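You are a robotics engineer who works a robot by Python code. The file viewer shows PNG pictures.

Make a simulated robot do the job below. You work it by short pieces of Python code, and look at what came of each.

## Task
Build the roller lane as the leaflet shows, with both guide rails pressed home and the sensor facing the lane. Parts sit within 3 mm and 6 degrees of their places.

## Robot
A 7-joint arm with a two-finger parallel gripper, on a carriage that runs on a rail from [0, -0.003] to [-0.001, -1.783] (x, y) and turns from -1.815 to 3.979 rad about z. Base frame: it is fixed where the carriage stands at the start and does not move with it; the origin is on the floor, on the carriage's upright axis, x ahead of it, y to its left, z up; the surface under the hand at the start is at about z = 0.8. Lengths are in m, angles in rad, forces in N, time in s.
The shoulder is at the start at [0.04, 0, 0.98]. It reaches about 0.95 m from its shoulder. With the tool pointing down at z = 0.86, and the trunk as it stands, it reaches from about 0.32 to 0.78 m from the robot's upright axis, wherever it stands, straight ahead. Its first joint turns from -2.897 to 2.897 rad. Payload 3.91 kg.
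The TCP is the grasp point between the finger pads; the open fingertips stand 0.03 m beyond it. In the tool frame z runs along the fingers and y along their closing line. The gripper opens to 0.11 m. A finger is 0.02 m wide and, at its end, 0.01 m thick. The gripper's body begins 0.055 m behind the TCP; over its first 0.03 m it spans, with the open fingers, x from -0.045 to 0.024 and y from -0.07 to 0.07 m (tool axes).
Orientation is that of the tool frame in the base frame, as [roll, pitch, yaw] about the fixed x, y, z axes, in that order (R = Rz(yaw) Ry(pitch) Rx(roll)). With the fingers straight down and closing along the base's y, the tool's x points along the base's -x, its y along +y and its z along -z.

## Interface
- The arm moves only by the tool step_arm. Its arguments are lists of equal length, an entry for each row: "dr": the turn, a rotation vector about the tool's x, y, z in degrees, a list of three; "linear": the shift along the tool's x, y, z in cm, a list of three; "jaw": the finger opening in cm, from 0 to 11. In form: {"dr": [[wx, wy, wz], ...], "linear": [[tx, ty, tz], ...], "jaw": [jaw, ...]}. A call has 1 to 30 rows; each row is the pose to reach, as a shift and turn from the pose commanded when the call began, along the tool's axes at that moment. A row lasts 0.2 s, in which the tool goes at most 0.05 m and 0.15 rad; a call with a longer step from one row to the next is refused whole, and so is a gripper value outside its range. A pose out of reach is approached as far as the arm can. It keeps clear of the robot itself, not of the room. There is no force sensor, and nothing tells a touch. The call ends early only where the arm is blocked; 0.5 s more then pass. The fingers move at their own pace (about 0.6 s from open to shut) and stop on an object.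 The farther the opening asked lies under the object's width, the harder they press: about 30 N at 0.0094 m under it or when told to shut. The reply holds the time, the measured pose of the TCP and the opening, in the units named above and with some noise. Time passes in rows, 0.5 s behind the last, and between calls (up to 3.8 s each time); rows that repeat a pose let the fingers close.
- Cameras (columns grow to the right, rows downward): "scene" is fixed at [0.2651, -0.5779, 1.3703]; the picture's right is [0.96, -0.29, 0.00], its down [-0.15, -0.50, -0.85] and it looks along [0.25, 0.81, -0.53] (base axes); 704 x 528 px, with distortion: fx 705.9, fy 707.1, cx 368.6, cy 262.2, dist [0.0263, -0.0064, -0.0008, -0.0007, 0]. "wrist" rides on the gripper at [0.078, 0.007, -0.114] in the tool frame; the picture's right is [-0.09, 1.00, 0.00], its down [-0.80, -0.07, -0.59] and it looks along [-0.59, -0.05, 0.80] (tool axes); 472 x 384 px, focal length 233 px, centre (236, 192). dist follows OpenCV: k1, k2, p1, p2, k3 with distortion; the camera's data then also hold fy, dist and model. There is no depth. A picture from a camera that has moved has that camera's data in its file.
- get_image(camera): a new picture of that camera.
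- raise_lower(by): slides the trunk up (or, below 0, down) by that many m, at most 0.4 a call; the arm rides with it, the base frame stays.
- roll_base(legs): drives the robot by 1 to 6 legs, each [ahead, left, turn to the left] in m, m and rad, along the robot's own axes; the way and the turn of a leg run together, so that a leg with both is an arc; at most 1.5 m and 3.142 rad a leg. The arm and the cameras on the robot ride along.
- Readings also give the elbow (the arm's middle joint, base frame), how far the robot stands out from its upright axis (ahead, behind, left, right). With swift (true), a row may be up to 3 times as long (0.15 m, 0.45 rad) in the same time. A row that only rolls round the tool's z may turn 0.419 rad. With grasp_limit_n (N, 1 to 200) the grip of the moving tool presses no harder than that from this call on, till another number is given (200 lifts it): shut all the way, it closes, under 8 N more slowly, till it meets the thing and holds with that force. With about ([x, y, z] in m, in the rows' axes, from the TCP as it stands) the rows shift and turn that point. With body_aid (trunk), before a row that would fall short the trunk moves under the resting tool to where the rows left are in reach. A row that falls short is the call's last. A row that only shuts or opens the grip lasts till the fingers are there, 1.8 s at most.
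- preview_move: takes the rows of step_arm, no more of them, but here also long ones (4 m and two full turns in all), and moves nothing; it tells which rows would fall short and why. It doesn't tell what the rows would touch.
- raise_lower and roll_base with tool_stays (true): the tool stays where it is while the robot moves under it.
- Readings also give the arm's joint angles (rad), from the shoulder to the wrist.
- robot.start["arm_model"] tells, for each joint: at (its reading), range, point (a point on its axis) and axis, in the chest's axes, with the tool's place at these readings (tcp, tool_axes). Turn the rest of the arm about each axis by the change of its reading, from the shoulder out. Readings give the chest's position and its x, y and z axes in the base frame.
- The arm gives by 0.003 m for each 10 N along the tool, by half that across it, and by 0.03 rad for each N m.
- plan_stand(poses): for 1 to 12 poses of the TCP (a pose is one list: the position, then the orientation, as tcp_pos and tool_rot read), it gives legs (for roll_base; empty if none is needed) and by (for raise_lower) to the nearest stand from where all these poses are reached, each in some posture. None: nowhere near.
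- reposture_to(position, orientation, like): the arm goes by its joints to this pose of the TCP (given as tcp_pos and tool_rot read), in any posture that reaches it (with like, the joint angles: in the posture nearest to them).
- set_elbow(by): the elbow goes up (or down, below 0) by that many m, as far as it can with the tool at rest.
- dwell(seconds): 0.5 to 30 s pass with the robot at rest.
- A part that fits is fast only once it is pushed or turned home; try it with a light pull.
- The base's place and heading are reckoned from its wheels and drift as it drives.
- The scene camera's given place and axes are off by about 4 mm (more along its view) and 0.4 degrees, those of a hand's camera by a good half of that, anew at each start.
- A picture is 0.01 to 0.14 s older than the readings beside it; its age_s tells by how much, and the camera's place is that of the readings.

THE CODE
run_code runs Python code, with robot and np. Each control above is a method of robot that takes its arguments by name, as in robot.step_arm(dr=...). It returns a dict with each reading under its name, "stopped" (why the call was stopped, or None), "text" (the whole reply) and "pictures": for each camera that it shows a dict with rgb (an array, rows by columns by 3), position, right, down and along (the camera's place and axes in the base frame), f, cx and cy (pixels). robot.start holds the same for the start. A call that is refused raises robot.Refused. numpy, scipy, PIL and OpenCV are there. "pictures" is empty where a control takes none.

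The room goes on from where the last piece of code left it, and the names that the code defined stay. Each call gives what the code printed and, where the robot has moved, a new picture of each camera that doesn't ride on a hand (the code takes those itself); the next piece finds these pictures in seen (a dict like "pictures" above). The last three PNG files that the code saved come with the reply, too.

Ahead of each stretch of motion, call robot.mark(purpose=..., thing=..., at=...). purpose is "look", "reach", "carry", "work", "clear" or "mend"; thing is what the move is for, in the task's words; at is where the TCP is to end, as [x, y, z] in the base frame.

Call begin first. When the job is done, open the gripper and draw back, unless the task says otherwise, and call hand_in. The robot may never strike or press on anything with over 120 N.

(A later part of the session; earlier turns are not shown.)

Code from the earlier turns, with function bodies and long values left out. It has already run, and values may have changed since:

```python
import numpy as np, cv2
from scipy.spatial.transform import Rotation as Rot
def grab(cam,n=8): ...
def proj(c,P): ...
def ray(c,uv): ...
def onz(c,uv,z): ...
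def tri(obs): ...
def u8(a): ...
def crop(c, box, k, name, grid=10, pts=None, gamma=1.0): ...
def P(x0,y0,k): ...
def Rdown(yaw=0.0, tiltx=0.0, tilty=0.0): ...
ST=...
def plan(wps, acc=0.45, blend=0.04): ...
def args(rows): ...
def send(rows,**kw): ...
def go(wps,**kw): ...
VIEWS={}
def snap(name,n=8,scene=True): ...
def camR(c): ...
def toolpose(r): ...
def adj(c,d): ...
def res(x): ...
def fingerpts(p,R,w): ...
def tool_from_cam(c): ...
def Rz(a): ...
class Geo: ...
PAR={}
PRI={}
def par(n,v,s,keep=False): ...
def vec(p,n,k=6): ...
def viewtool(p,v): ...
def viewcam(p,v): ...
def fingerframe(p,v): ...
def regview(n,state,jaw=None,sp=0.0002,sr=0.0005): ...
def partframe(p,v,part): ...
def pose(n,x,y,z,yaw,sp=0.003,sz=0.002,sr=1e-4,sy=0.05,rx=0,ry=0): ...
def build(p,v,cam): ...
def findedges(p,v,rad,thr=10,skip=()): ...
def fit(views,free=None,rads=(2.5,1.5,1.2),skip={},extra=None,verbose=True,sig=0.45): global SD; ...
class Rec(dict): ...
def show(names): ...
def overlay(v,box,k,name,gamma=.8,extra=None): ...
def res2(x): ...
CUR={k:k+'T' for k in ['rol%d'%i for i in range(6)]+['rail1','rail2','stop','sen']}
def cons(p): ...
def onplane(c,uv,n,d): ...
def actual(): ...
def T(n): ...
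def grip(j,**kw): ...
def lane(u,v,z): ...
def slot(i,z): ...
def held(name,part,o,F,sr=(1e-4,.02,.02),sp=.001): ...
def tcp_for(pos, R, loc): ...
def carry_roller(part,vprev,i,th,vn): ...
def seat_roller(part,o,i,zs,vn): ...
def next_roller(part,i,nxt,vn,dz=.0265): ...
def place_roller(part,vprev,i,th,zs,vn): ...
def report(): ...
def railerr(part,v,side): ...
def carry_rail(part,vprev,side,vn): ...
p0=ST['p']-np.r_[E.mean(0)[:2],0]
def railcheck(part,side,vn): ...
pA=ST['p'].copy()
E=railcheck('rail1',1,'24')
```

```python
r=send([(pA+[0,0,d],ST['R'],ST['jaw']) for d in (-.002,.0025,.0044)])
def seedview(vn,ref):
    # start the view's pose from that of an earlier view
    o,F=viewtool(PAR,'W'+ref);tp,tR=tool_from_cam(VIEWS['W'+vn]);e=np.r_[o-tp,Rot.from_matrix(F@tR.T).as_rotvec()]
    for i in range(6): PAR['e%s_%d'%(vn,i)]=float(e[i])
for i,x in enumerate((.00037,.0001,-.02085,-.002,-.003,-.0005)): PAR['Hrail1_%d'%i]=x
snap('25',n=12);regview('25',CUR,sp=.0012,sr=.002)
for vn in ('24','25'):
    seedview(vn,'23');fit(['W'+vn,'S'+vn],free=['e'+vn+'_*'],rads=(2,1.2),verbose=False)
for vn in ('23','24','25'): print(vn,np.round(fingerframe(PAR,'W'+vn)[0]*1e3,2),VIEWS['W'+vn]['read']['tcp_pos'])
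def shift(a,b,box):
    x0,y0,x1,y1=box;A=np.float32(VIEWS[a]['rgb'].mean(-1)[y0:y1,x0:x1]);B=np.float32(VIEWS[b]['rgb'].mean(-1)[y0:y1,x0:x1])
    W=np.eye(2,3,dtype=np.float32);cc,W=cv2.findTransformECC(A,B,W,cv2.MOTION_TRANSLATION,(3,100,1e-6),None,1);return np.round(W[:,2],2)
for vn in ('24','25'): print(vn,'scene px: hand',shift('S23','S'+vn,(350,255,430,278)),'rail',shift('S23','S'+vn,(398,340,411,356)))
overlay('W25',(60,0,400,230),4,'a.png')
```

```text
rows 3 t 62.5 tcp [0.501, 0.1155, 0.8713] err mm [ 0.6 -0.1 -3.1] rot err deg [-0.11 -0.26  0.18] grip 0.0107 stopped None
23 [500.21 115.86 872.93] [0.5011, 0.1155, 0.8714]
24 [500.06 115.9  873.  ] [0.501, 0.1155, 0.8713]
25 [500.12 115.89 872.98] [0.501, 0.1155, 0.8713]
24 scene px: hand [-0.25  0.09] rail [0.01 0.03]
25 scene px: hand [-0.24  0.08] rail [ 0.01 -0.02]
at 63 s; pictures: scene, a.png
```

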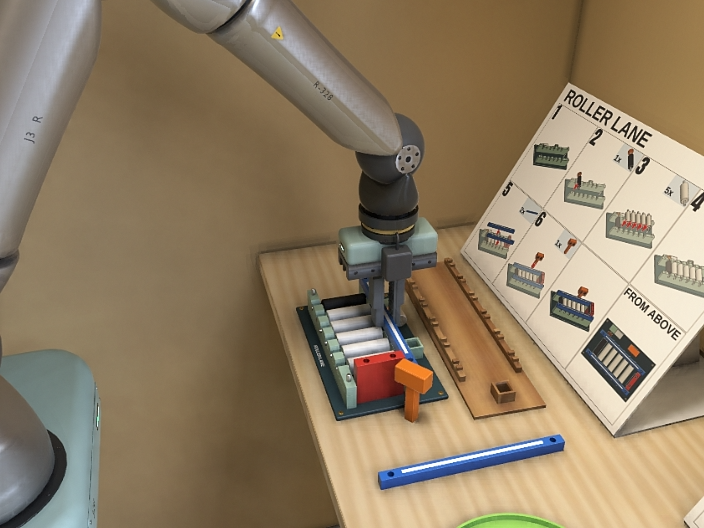

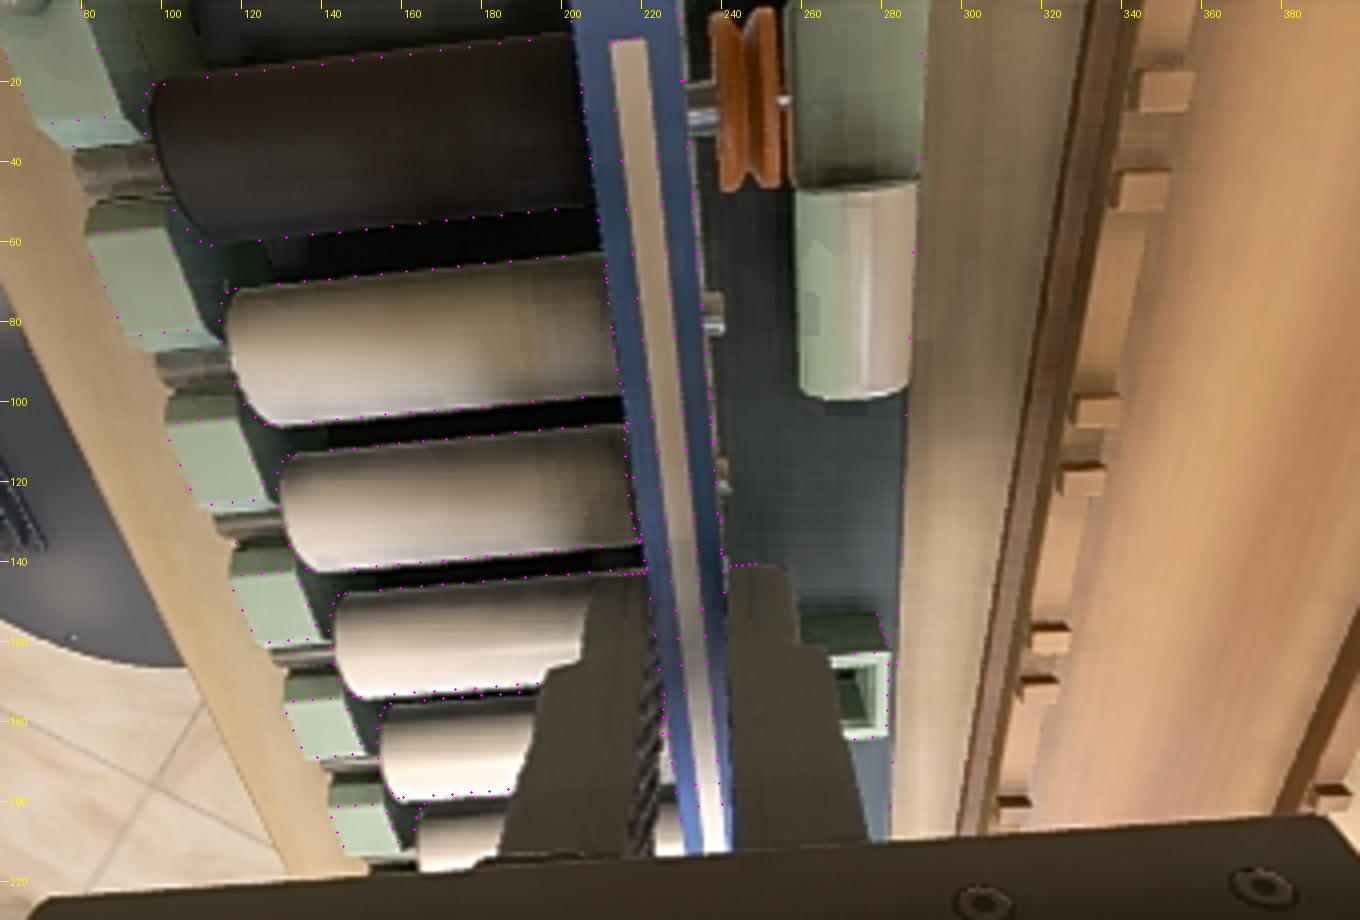

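```python
o,Rr=partframe(PAR,'W23','rail1');pose('rail1L',*lane(PAR['wc'],0,o[2]),PAR['lyaw']-np.pi/2,sp=.0007,sz=.001,sr=.005,sy=.005);CUR['rail1']='rail1L'
q=T('rail2T');g=q[:3]+[0,0,.030-.0092];p0=ST['p'].copy()
robot.mark(purpose="clear",thing="first blue guide rail",at=[float(p0[0]),float(p0[1]),.92])
grip(2.2)
robot.mark(purpose="reach",thing="second blue guide rail",at=[float(x) for x in g])
r=go([dict(p=[p0[0],p0[1],.928],v=.15,blend=.025),dict(p=[g[0],g[1],.925],R=Rdown(np.degrees(q[5])),jaw=2.4,blend=.022),dict(p=g+[0,0,.02],v=.15,blend=0),dict(p=g,v=.07)])
snap('26',n=12);regview('26',CUR,sp=.0012,sr=.002)
fit(['W26','S26'],free=['rail1L*','e26_*','jaw26'],rads=(2.5,2,1.2));show(['rail1L*','e26_*','jaw26'])
o,F=fingerframe(PAR,'W26');print('tool-cmd',np.round((o-ST['p'])*1e3,2),np.round((Rot.from_matrix(F)*ST['R'].inv()).as_rotvec(degrees=True),2))
overlay('W26',(100,0,472,230),4,'a.png');overlay('S26',(300,250,460,420),8,'b.png')
```

```text
rows 1 t 63.1 tcp [0.5012, 0.1171, 0.8742] err mm [ 0.8  1.5 -0.2] rot err deg [-0.11 -0.32  0.18] grip 0.0221 stopped None
rows 18 t 67.1 tcp [0.5288, -0.101, 0.8347] err mm [ 0.3  0.5 -0.2] rot err deg [ 0.14 -0.23 -0.06] grip 0.0231 stopped None
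W26 218 / 237 mad 0.26 {'finger': (35, 0.3), 'plate': (7, 0.23), 'rail2': (104, 0.29), 'screw': (2, 0.08), 'sen': (63, 0.23), 'stop': (7, 0.09)}
S26 804 / 888 mad 0.12 {'finger': (14, 0.41), 'plate': (41, 0.09), 'rail1': (151, 0.09), 'rail2': (114, 0.09), 'rol0': (20, 0.1), 'rol1': (31, 0.19), 'rol2': (30, 0.15), 'rol3': (27, 0.15), 'rol4': (27, 0.14), 'rol5': (30, 0.17), 'screw': (24, 0.22), 'sen': (80, 0.13), 'socket': (15, 0.14), 'stop': (67, 0.12), 'wall': (133, 0.14)}
rail1L_0 500.12(0.23); rail1L_1 115.87(0.61); rail1L_2 852.32(0.49); rail1L_3 0.58(4.82); rail1L_4 -2.43(3.03); rail1L_5 -1570.65(1.80); e26_0 -0.27(0.06); e26_1 -0.22(0.04); e26_2 -0.23(0.12); e26_3 -1.12(1.16); e26_4 -2.08(1.23); e26_5 -1.71(0.69); jaw26 23.01(0.15)
tool-cmd [-0.27  0.05 -0.2 ] [ 0.14 -0.18 -0.06]
at 67 s; pictures: scene, a.png, b.png
```

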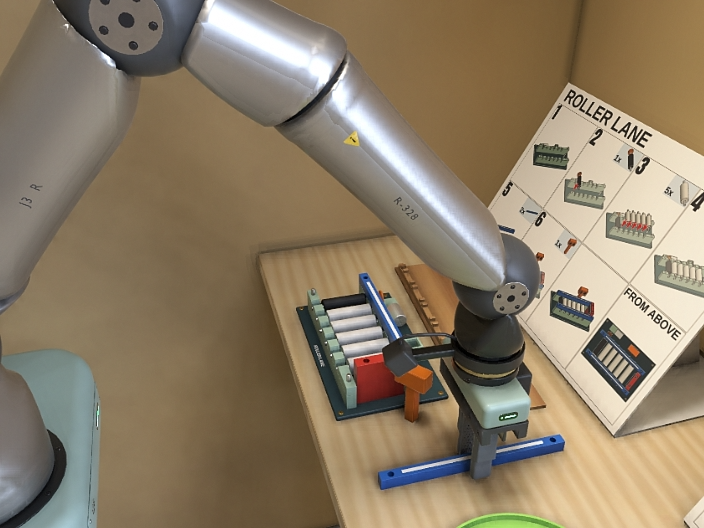

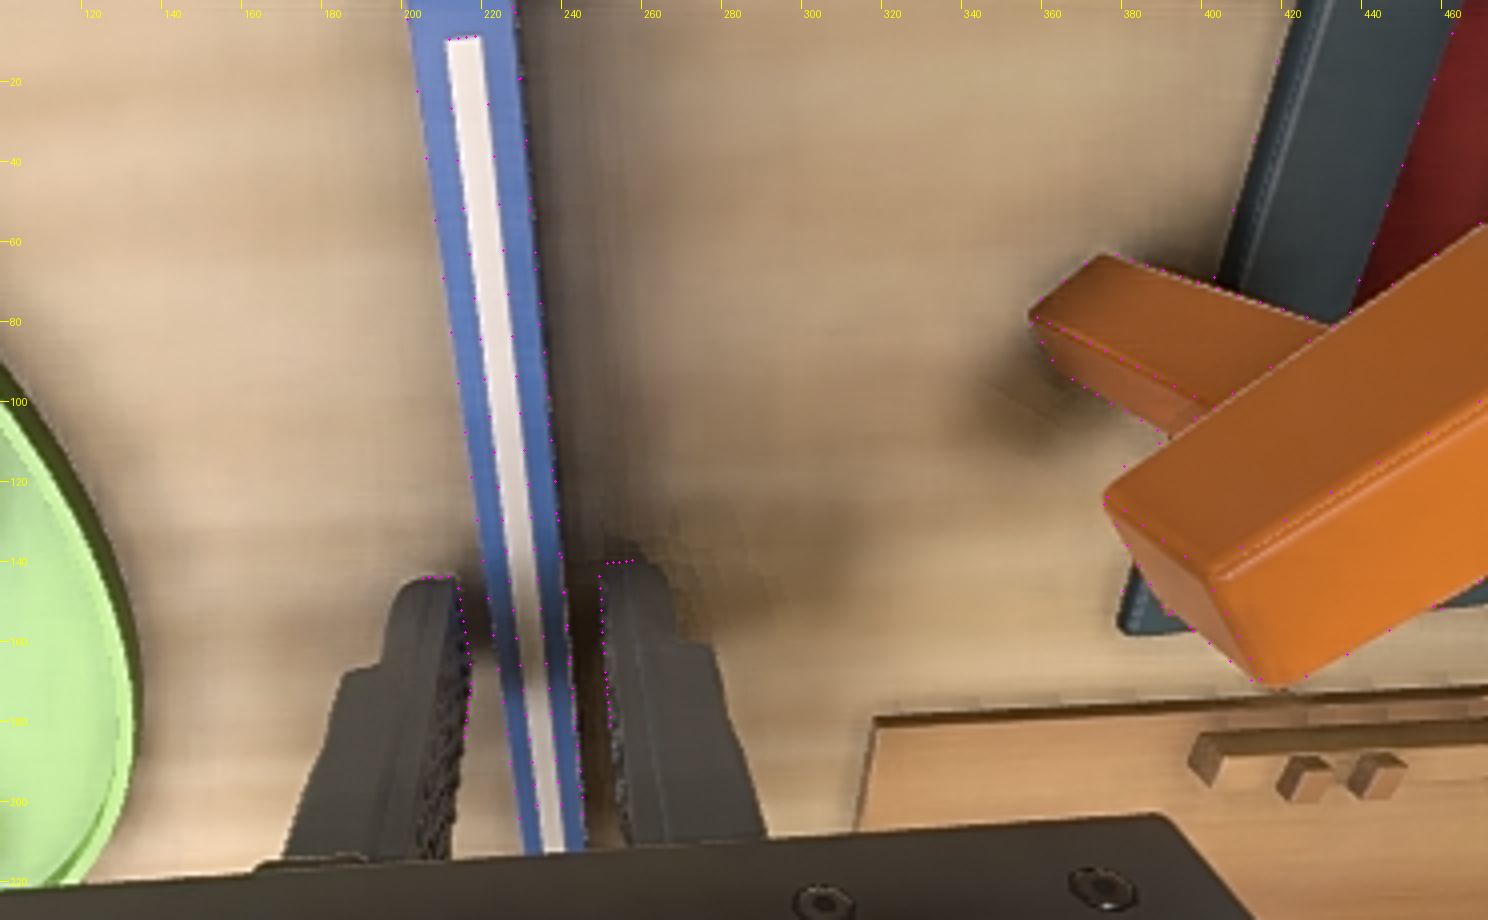

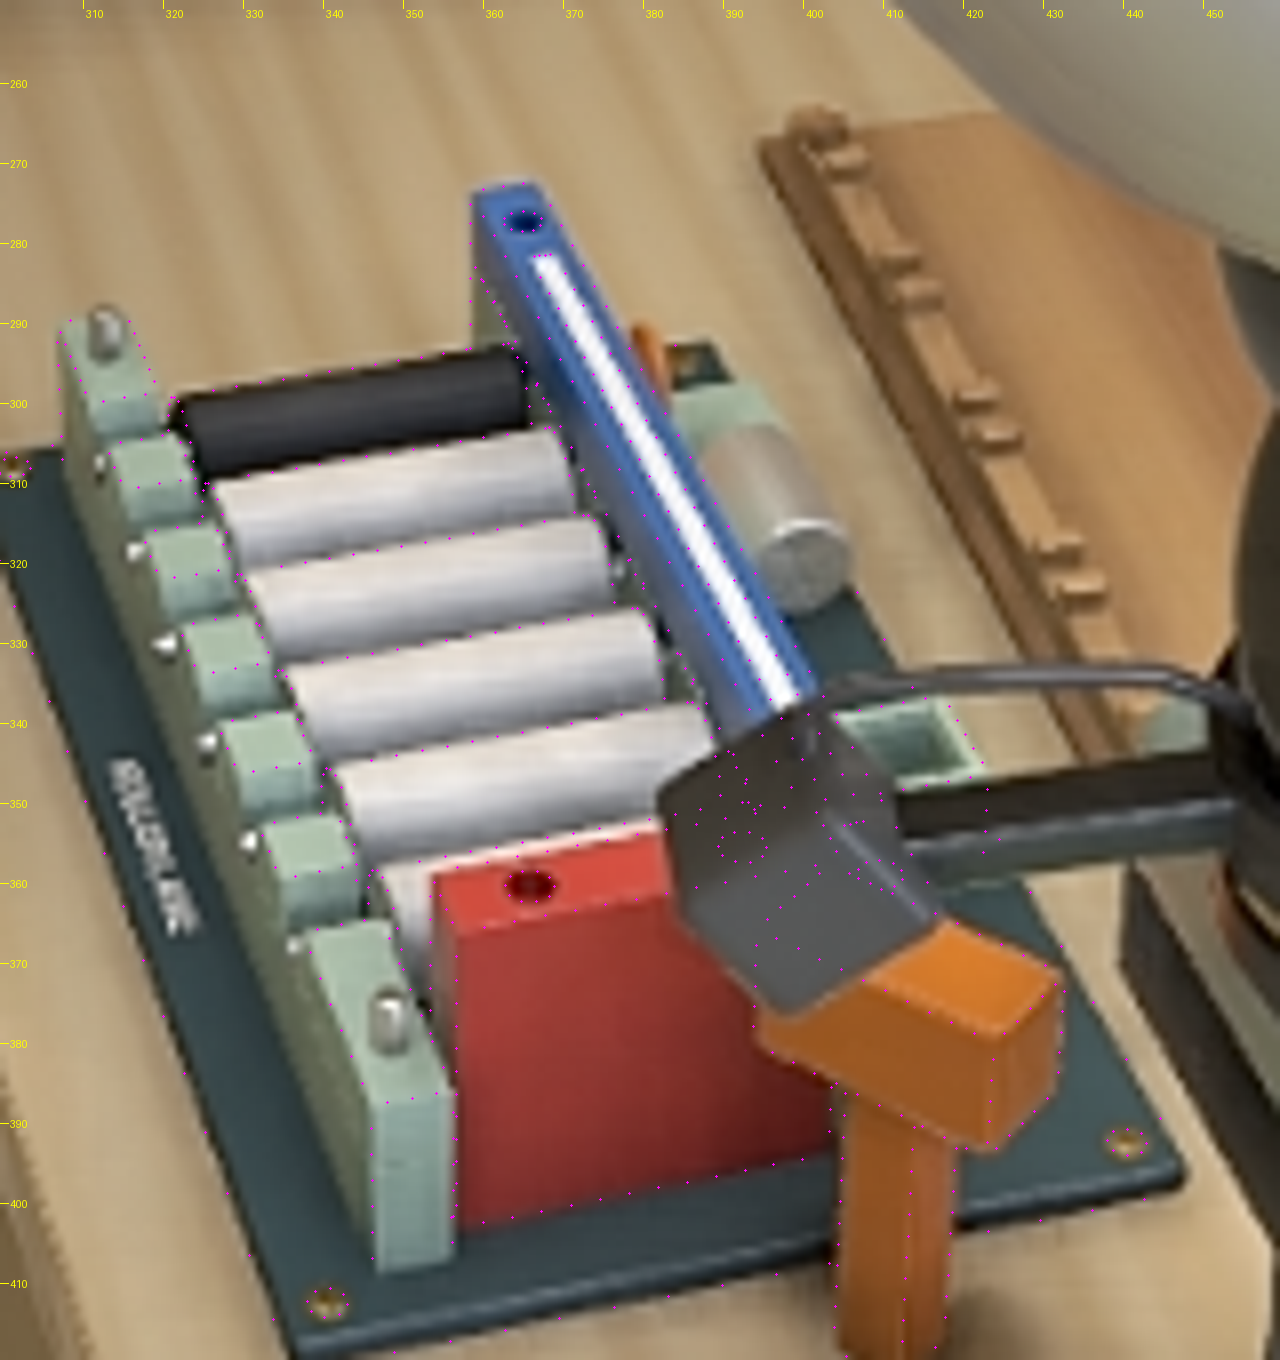

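```python
E=carry_rail('rail2','26',-1,'27')
overlay('S27',(285,250,430,430),8,'b.png')
```

```text
Hrail2 [  0.2  -0.1 -20.6   0.    0.    1.1]
rows 1 t 67.7 tcp [0.5298, -0.1012, 0.8358] err mm [1.3 0.3 0.9] rot err deg [ 0.14 -0.35 -0.06] grip 0.0111 stopped None
rows 19 t 71.9 tcp [0.4266, 0.1189, 0.8854] err mm [ 0.7  2.9 -1.3] rot err deg [0.23 0.03 0.01] grip 0.0111 stopped None
[-0.211, 0.272, 0.093, 2.152, -0.035, 0.717, 1.895]
W27 443 / 495 mad 0.28 {'finger': (17, 0.35), 'plate': (8, 0.32), 'rail1': (92, 0.5), 'rail2': (89, 0.24), 'rol0': (13, 0.29), 'rol1': (26, 0.29), 'rol2': (28, 0.33), 'rol3': (38, 0.29), 'rol4': (50, 0.19), 'rol5': (47, 0.29), 'socket': (18, 0.21), 'wall': (17, 0.27)}
S27 705 / 731 mad 0.13 {'finger': (14, 0.11), 'plate': (42, 0.08), 'rail1': (149, 0.09), 'rail2': (106, 0.14), 'rol0': (15, 0.06), 'rol1': (15, 0.18), 'rol2': (20, 0.1), 'rol3': (19, 0.07), 'rol4': (17, 0.16), 'rol5': (15, 0.13), 'screw': (22, 0.18), 'sen': (99, 0.15), 'socket': (19, 0.1), 'stop': (80, 0.11), 'wall': (73, 0.19)}
Hrail2_0 0.21(0.08); Hrail2_1 0.11(0.04); Hrail2_2 -21.15(0.28); Hrail2_3 -3.15(4.30); Hrail2_4 -12.33(3.59); Hrail2_5 -0.31(0.88); e27_0 -1.13(0.08); e27_1 -1.07(0.08); e27_2 -2.08(0.14); e27_3 -0.25(1.30); e27_4 -1.00(1.16); e27_5 -5.01(0.74)
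hole-pin mm [ 0.07  0.49 12.69]
hole-pin mm [ 0.77  0.48 11.63]
rail rot [-0.33  0.07 -0.27] tool-cmd [ 0.78  0.44 -1.79]
at 72 s; pictures: scene, a.png, b.png
```

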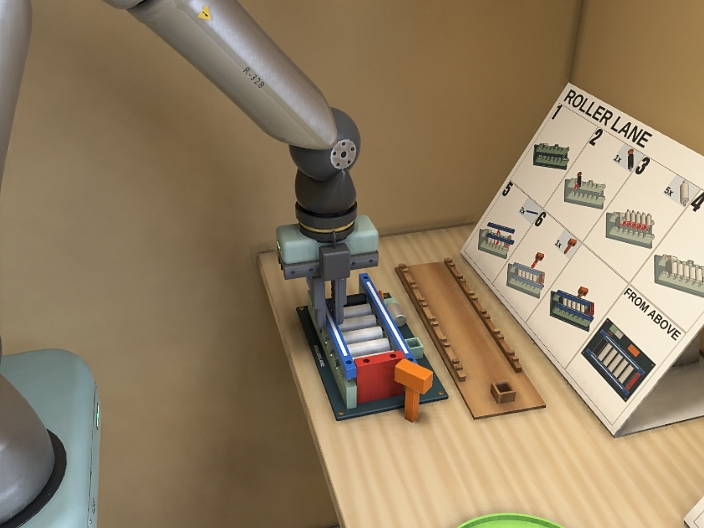

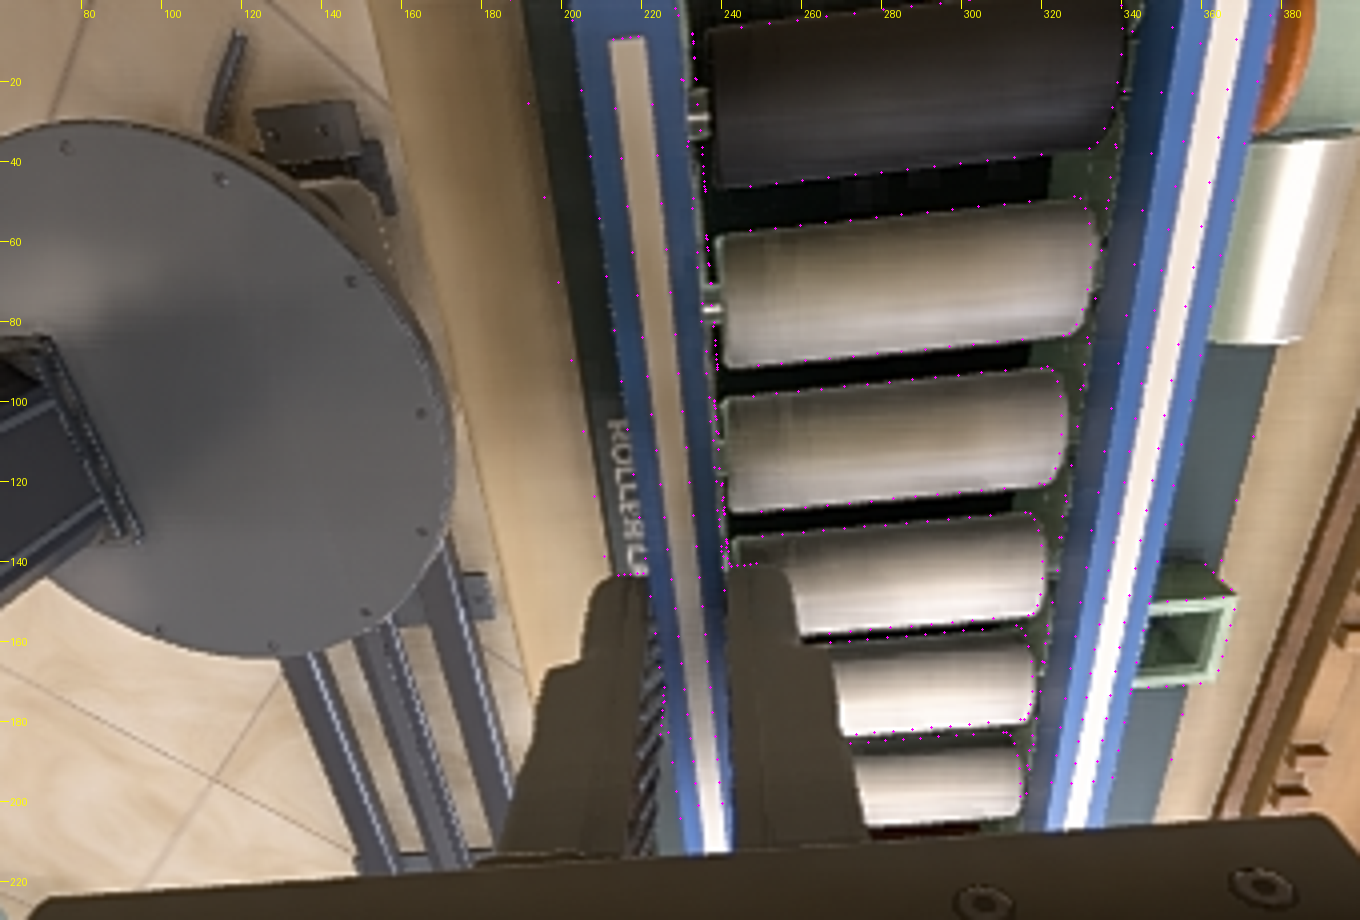

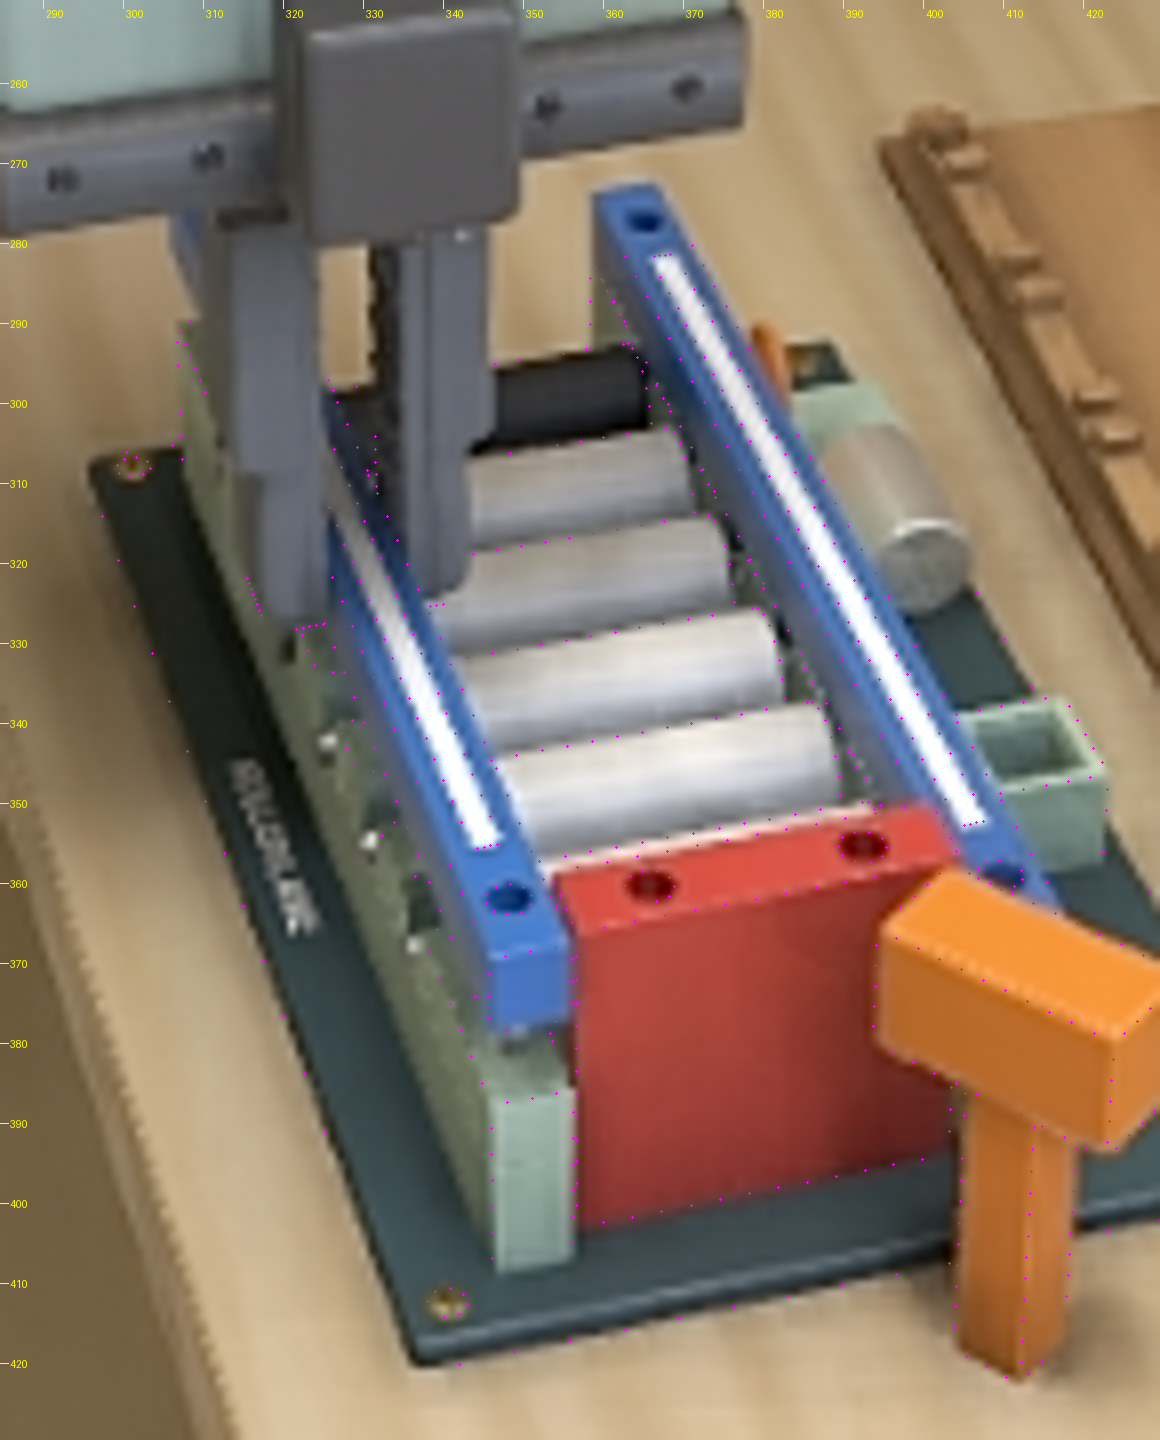

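```python
def seedcmd(vn,d=(0,0,0)):
    p,R=VIEWS['W'+vn]['cmd'];f=vec(PAR,'ft');F=R.as_matrix()@Rot.from_rotvec(f[3:]).as_matrix().T;o=p+np.array(d)-F@f[:3]
    tp,tR=tool_from_cam(VIEWS['W'+vn]);e=np.r_[o-tp,Rot.from_matrix(F@tR.T).as_rotvec()]
    for i in range(6): PAR['e%s_%d'%(vn,i)]=float(e[i]);PRI['e%s_%d'%(vn,i)]=(float(e[i])*.6,.001 if i<3 else .002)
for d in ((0,0,0),(0,0,-.001),(.0005,.0005,-.0005)):
    seedcmd('27',d)
    for i in range(6): PAR['Hrail2_%d'%i]=PRI['Hrail2_%d'%i][0]
    fit(['W27','S27'],free=['Hrail2*','e27_*','jaw27'],rads=(2,1.5,1.0,1.0),verbose=False);show(['Hrail2*','e27_*'])
    e=findedges(PAR,'W27',1.2);print('mad',np.median(np.abs(e['off'])),len(e['off']))
    E=railerr('rail2','W27',-1)
overlay('W27',(160,0,400,230),6,'a.png');overlay('S27',(300,300,380,400),12,'b.png')
```

```text
Hrail2_0 0.29(0.08); Hrail2_1 0.26(0.04); Hrail2_2 -20.81(0.27); Hrail2_3 -2.59(4.51); Hrail2_4 6.25(3.61); Hrail2_5 0.71(0.89); e27_0 -1.96(0.08); e27_1 -0.93(0.10); e27_2 -0.75(0.11); e27_3 -2.26(1.39); e27_4 -0.02(1.27); e27_5 0.90(0.63)
mad 0.22075717852901855 481
hole-pin mm [ 0.    0.74 12.84]
hole-pin mm [-0.57  0.72 14.81]
rail rot [0.62 0.09 0.13] tool-cmd [-0.04  0.58 -0.46]
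Hrail2_0 0.29(0.08); Hrail2_1 0.26(0.04); Hrail2_2 -20.81(0.27); Hrail2_3 -2.60(4.51); Hrail2_4 6.15(3.61); Hrail2_5 0.71(0.89); e27_0 -1.96(0.08); e27_1 -0.93(0.10); e27_2 -0.76(0.11); e27_3 -2.25(1.39); e27_4 -0.08(1.27); e27_5 0.91(0.63)
mad 0.22059417694609906 481
hole-pin mm [ 0.    0.73 12.84]
hole-pin mm [-0.57  0.72 14.8 ]
rail rot [0.61 0.09 0.13] tool-cmd [-0.04  0.58 -0.47]
Hrail2_0 0.29(0.08); Hrail2_1 0.26(0.04); Hrail2_2 -20.81(0.27); Hrail2_3 -2.59(4.51); Hrail2_4 6.24(3.61); Hrail2_5 0.71(0.89); e27_0 -1.96(0.08); e27_1 -0.93(0.10); e27_2 -0.76(0.11); e27_3 -2.31(1.39); e27_4 -0.01(1.27); e27_5 0.90(0.63)
mad 0.22085188954350382 481
hole-pin mm [ 0.    0.74 12.84]
hole-pin mm [-0.57  0.73 14.8 ]
rail rot [0.61 0.09 0.13] tool-cmd [-0.04  0.58 -0.46]
at 72 s; pictures: a.png, b.png
```

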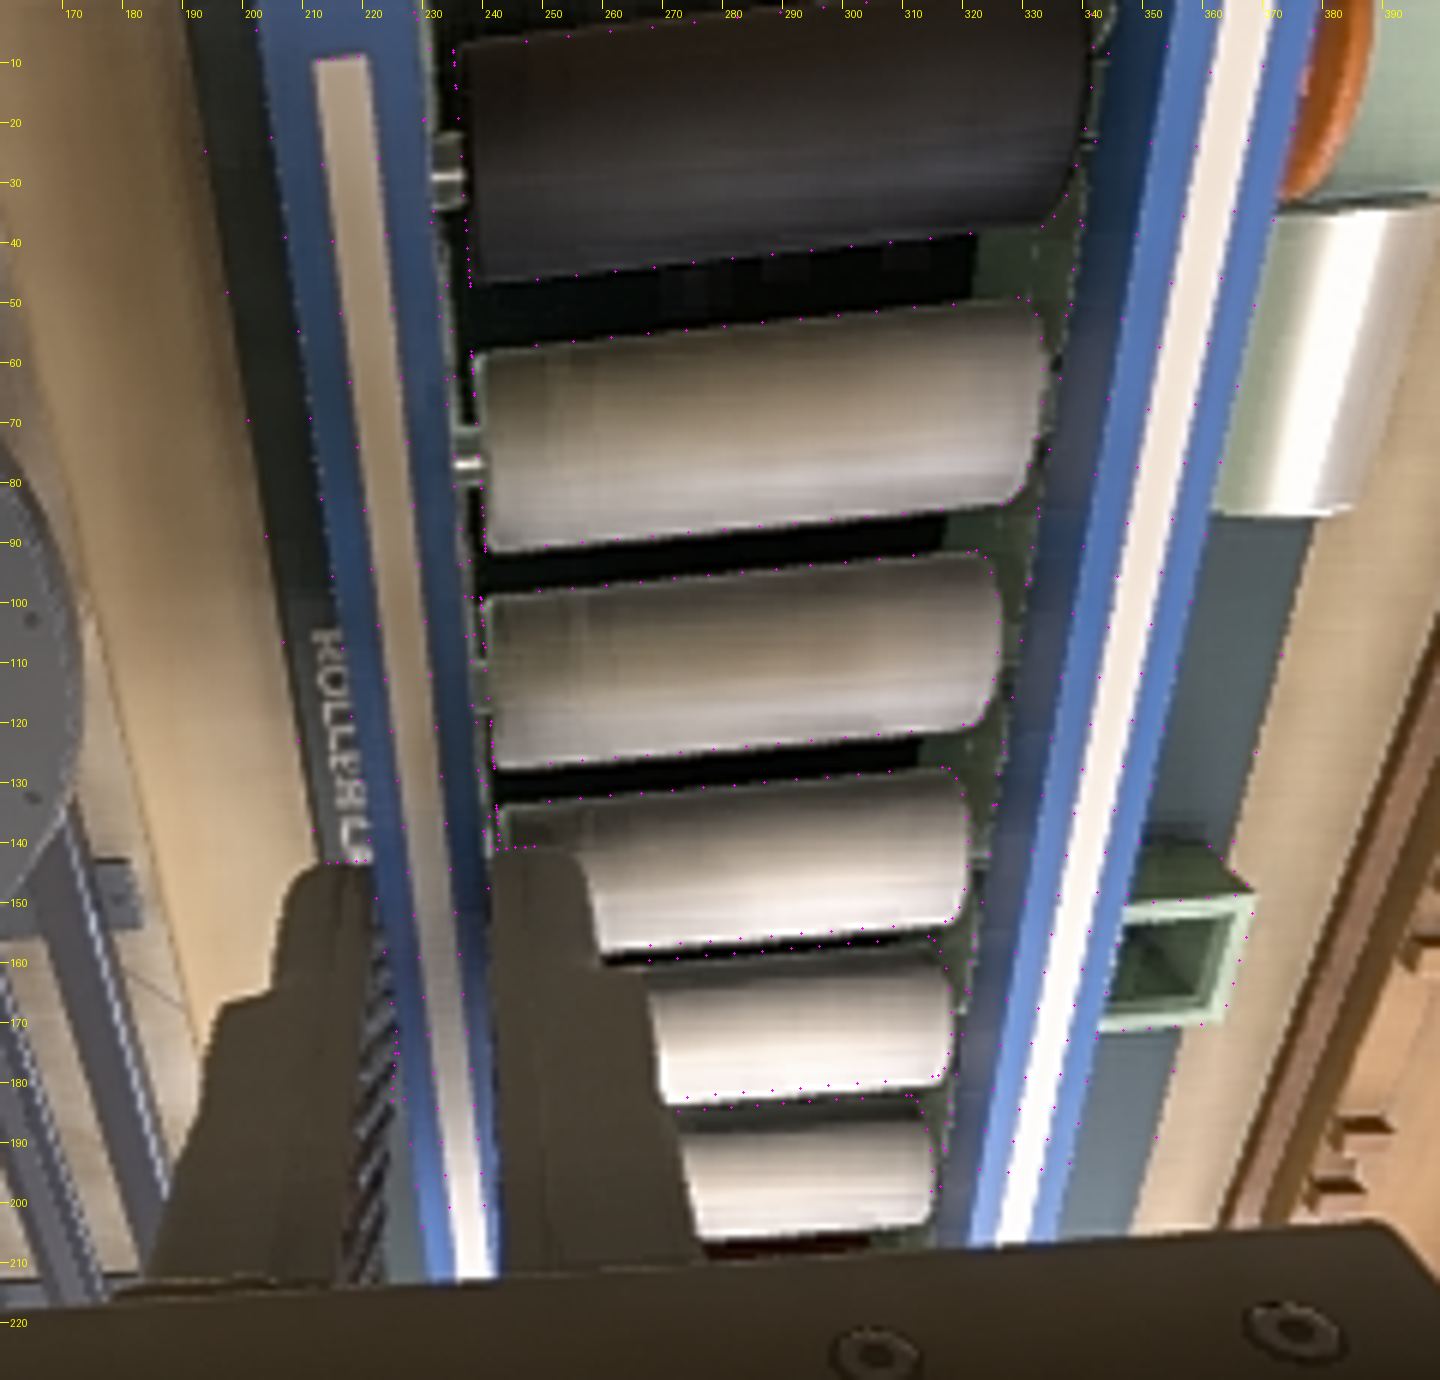

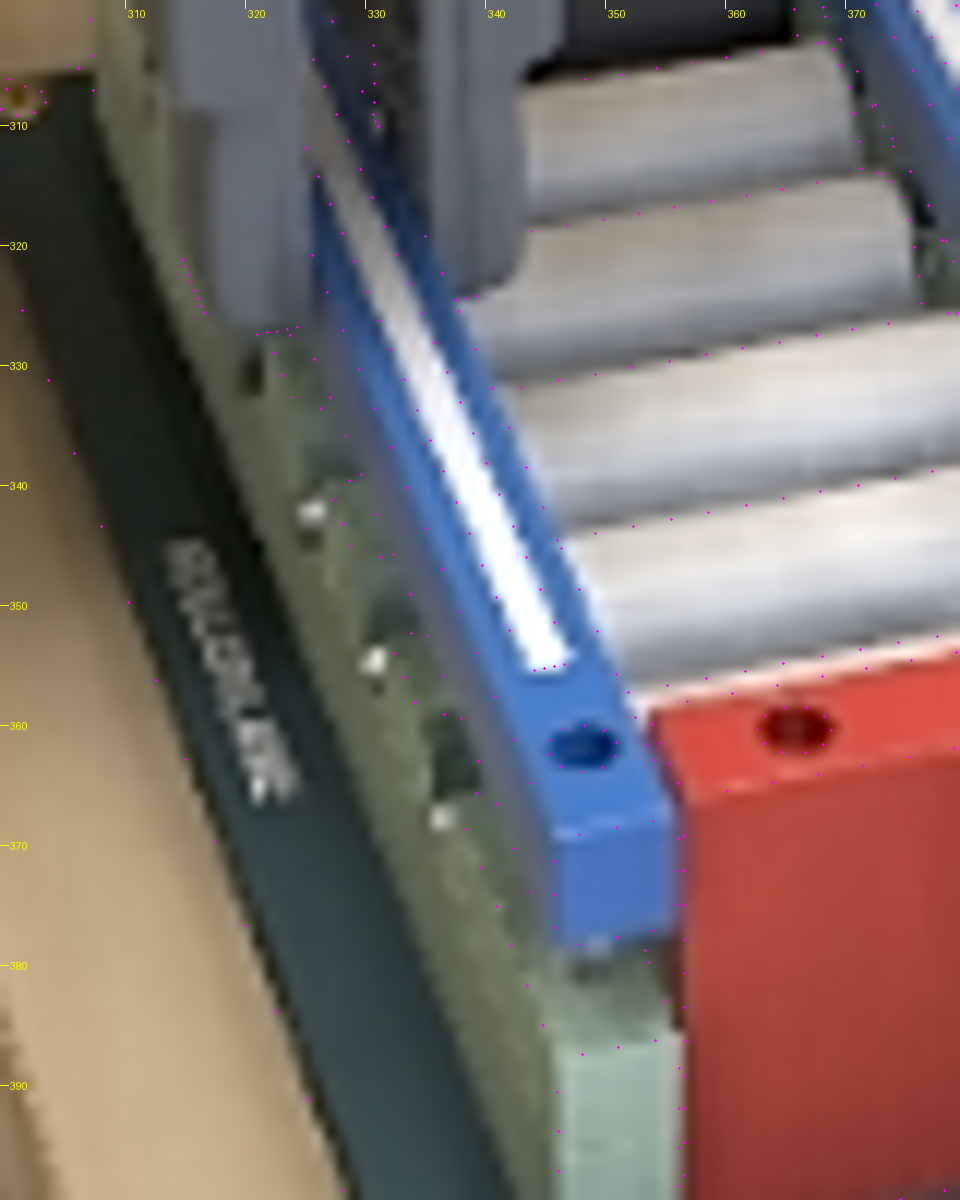

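```python
p0=ST['p']+[.00025,-.00065,0];pA=p0-[0,0,E.mean(0)[2]+.002]
r=go([dict(p=p0-[0,0,.003],R=Rot.from_euler('z',-.1,degrees=True)*ST['R'],v=.02,blend=0),dict(p=pA,v=.025)])
snap('28',n=8);regview('28',CUR,sp=.0012,sr=.002);seedcmd('28',(0,0,.0025))
fit(['W28','S28'],free=['Hrail2*','e28_*','jaw28'],rads=(2,1.5,1.0),verbose=False);E2=railerr('rail2','W28',-1)
if E2[:,2].mean()<.002:
    robot.mark(purpose="work",thing="blue guide rail",at=[float(x) for x in pA+[0,0,.002]])
    r=send([(pA-[0,0,d],ST['R'],ST['jaw']) for d in (.003,.006,.0075)]);snap('29',n=8)
    r=send([(pA+[0,0,d],ST['R'],ST['jaw']) for d in (-.002,.003,.0048)]);snap('30',n=8)
    for vn in ('29','30'): print(vn,'scene px: hand',shift('S28','S'+vn,(290,265,370,288)),'rail',shift('S28','S'+vn,(338,355,354,385)))
    crop(VIEWS['S30'],(300,300,380,420),10,'b.png')
```

```text
rows 4 t 73.0 tcp [0.4276, 0.1173, 0.8735] err mm [1.5 2.  2.6] rot err deg [-0.06 -0.15  0.11] grip 0.0111 stopped None
hole-pin mm [ 0.32 -0.16  0.62]
hole-pin mm [-0.36 -0.16  1.13]
rail rot [ 0.16 -0.24  0.16] tool-cmd [-0.15  0.52  2.6 ]
rows 3 t 73.8 tcp [0.4276, 0.1172, 0.8735] err mm [ 1.5  1.9 10.1] rot err deg [-0.   -0.26  0.11] grip 0.0111 stopped None
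rows 3 t 74.5 tcp [0.4276, 0.1172, 0.8735] err mm [ 1.5  1.9 -2.2] rot err deg [-0.   -0.15  0.11] grip 0.0111 stopped None
29 scene px: hand [-0.01  0.08] rail [-0.1   0.11]
30 scene px: hand [0.02 0.13] rail [-0.11  0.06]
at 75 s; pictures: scene, b.png
```

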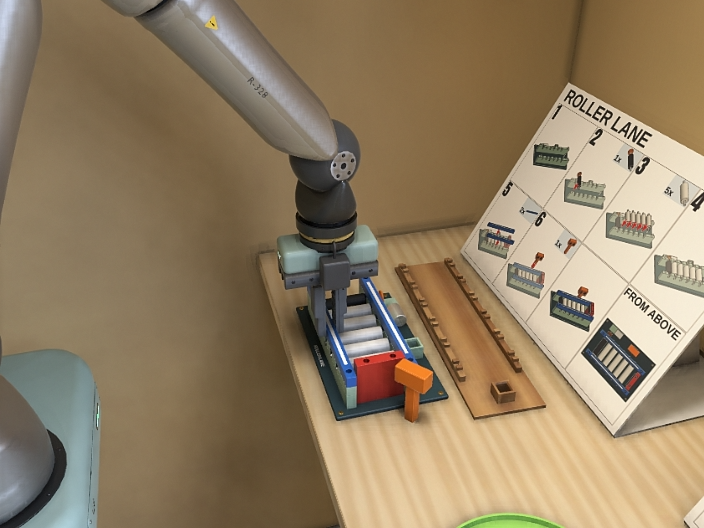

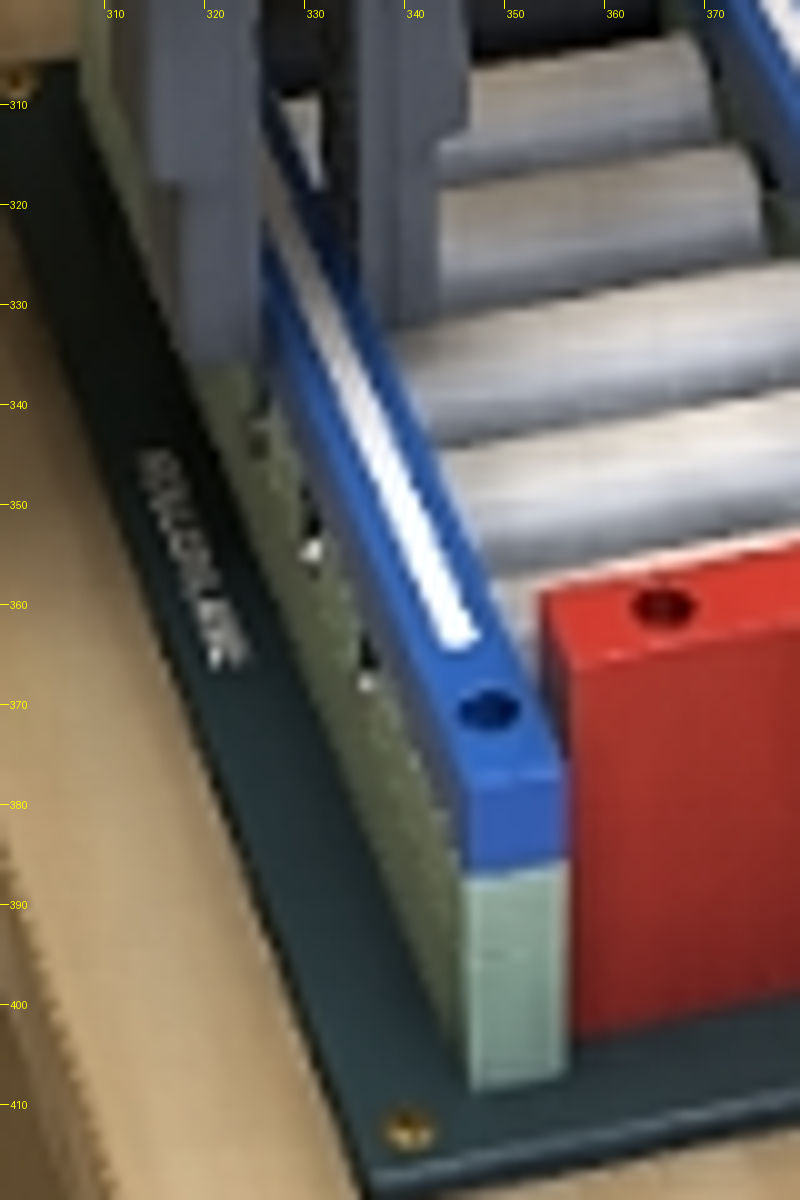

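```python
o,Rr=partframe(PAR,'W28','rail2');pose('rail2L',*lane(-PAR['wc'],0,o[2]),PAR['lyaw']-np.pi/2,sp=.0007,sz=.001,sr=.005,sy=.005);CUR['rail2']='rail2L'
fit(['W18','W19','W21','W26','W1','S0'],free=['senT*','n*','e21_*','e26_*'],extra=cons,rads=(1.2,1.0),verbose=False);show(['senT*','n*'])
q=T('senT');g=q[:3]+[0,0,.030-.0105];p0=ST['p'].copy();Rs=Rdown(np.degrees(q[5])-90)
robot.mark(purpose="clear",thing="second blue guide rail",at=[float(p0[0]),float(p0[1]),.92])
grip(2.2)
robot.mark(purpose="reach",thing="orange sensor",at=[float(x) for x in g])
wps=[dict(p=[p0[0],p0[1],.932],v=.15,blend=.025),dict(p=[g[0],g[1],.936],R=Rs,jaw=4.7,blend=.012),dict(p=g+[0,0,.02],v=.1)]
pv=robot.preview_move(**args(plan(wps)));assert 'every row is in reach' in pv['text'],pv['text']
r=go(wps);print(r['joint angles'])
snap('31',n=12);regview('31',CUR,sp=.0012,sr=.002);seedcmd('31')
fit(['W31','S31'],free=['rail2L*','e31_*','jaw31'],rads=(2.5,1.5,1.0));show(['rail2L*','e31_*','jaw31'])
o,F=fingerframe(PAR,'W31');print('tool-cmd',np.round((o-ST['p'])*1e3,2),np.round((Rot.from_matrix(F)*ST['R'].inv()).as_rotvec(degrees=True),2))
overlay('W31',(60,0,400,230),4,'a.png');overlay('S31',(290,250,470,430),7,'b.png')
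```

```text
nl 19.65(0.04); nw 8.75(0.04); nh 20.09(0.12); nq 5.70(0.03); nH 72.34(0.18); noy 0.07(0.09); senT_0 489.12(0.06); senT_1 -16.62(0.06); senT_2 873.43(0.10); senT_3 0.00(0.10); senT_4 -0.00(0.10); senT_5 -926.12(2.62)
rows 1 t 75.1 tcp [0.4285, 0.1167, 0.8752] err mm [ 2.4  1.4 -0.5] rot err deg [-0.   -0.26  0.11] grip 0.0219 stopped None
rows 12 t 77.9 tcp [0.4911, -0.0152, 0.9123] err mm [ 2.   1.4 -0.6] rot err deg [-0.   -0.15  0.08] grip 0.0469 stopped None
[-0.059, 0.323, -0.11, 1.976, 0.045, 0.841, 2.421]
W31 595 / 612 mad 0.21 {'finger': (38, 0.16), 'plate': (16, 0.07), 'rail1': (98, 0.18), 'rail2': (103, 0.1), 'rol0': (35, 0.28), 'rol2': (35, 0.29), 'rol3': (35, 0.26), 'rol4': (35, 0.45), 'rol5': (16, 0.28), 'screw': (7, 0.43), 'sen': (75, 0.34), 'socket': (13, 0.12), 'stop': (57, 0.25), 'wall': (32, 0.23)}
S31 639 / 645 mad 0.14 {'finger': (34, 0.28), 'plate': (39, 0.09), 'rail1': (33, 0.21), 'rail2': (196, 0.11), 'rol0': (10, 0.1), 'rol1': (6, 0.08), 'rol2': (12, 0.1), 'rol3': (16, 0.06), 'rol4': (20, 0.11), 'rol5': (14, 0.12), 'screw': (24, 0.27), 'sen': (93, 0.31), 'socket': (19, 0.17), 'stop': (71, 0.18), 'wall': (52, 0.23)}
rail2L_0 426.21(0.05); rail2L_1 115.51(0.14); rail2L_2 852.54(0.09); rail2L_3 2.46(4.44); rail2L_4 0.49(1.22); rail2L_5 -1569.33(0.84); e31_0 -1.80(0.10); e31_1 0.31(0.07); e31_2 0.60(0.13); e31_3 -0.31(0.77); e31_4 4.45(1.17); e31_5 2.17(0.60); jaw31 47.17(0.12)
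tool-cmd [0.59 0.46 0.48] [ 0.01 -0.08  0.18]
at 78 s; pictures: scene, a.png, b.png
```

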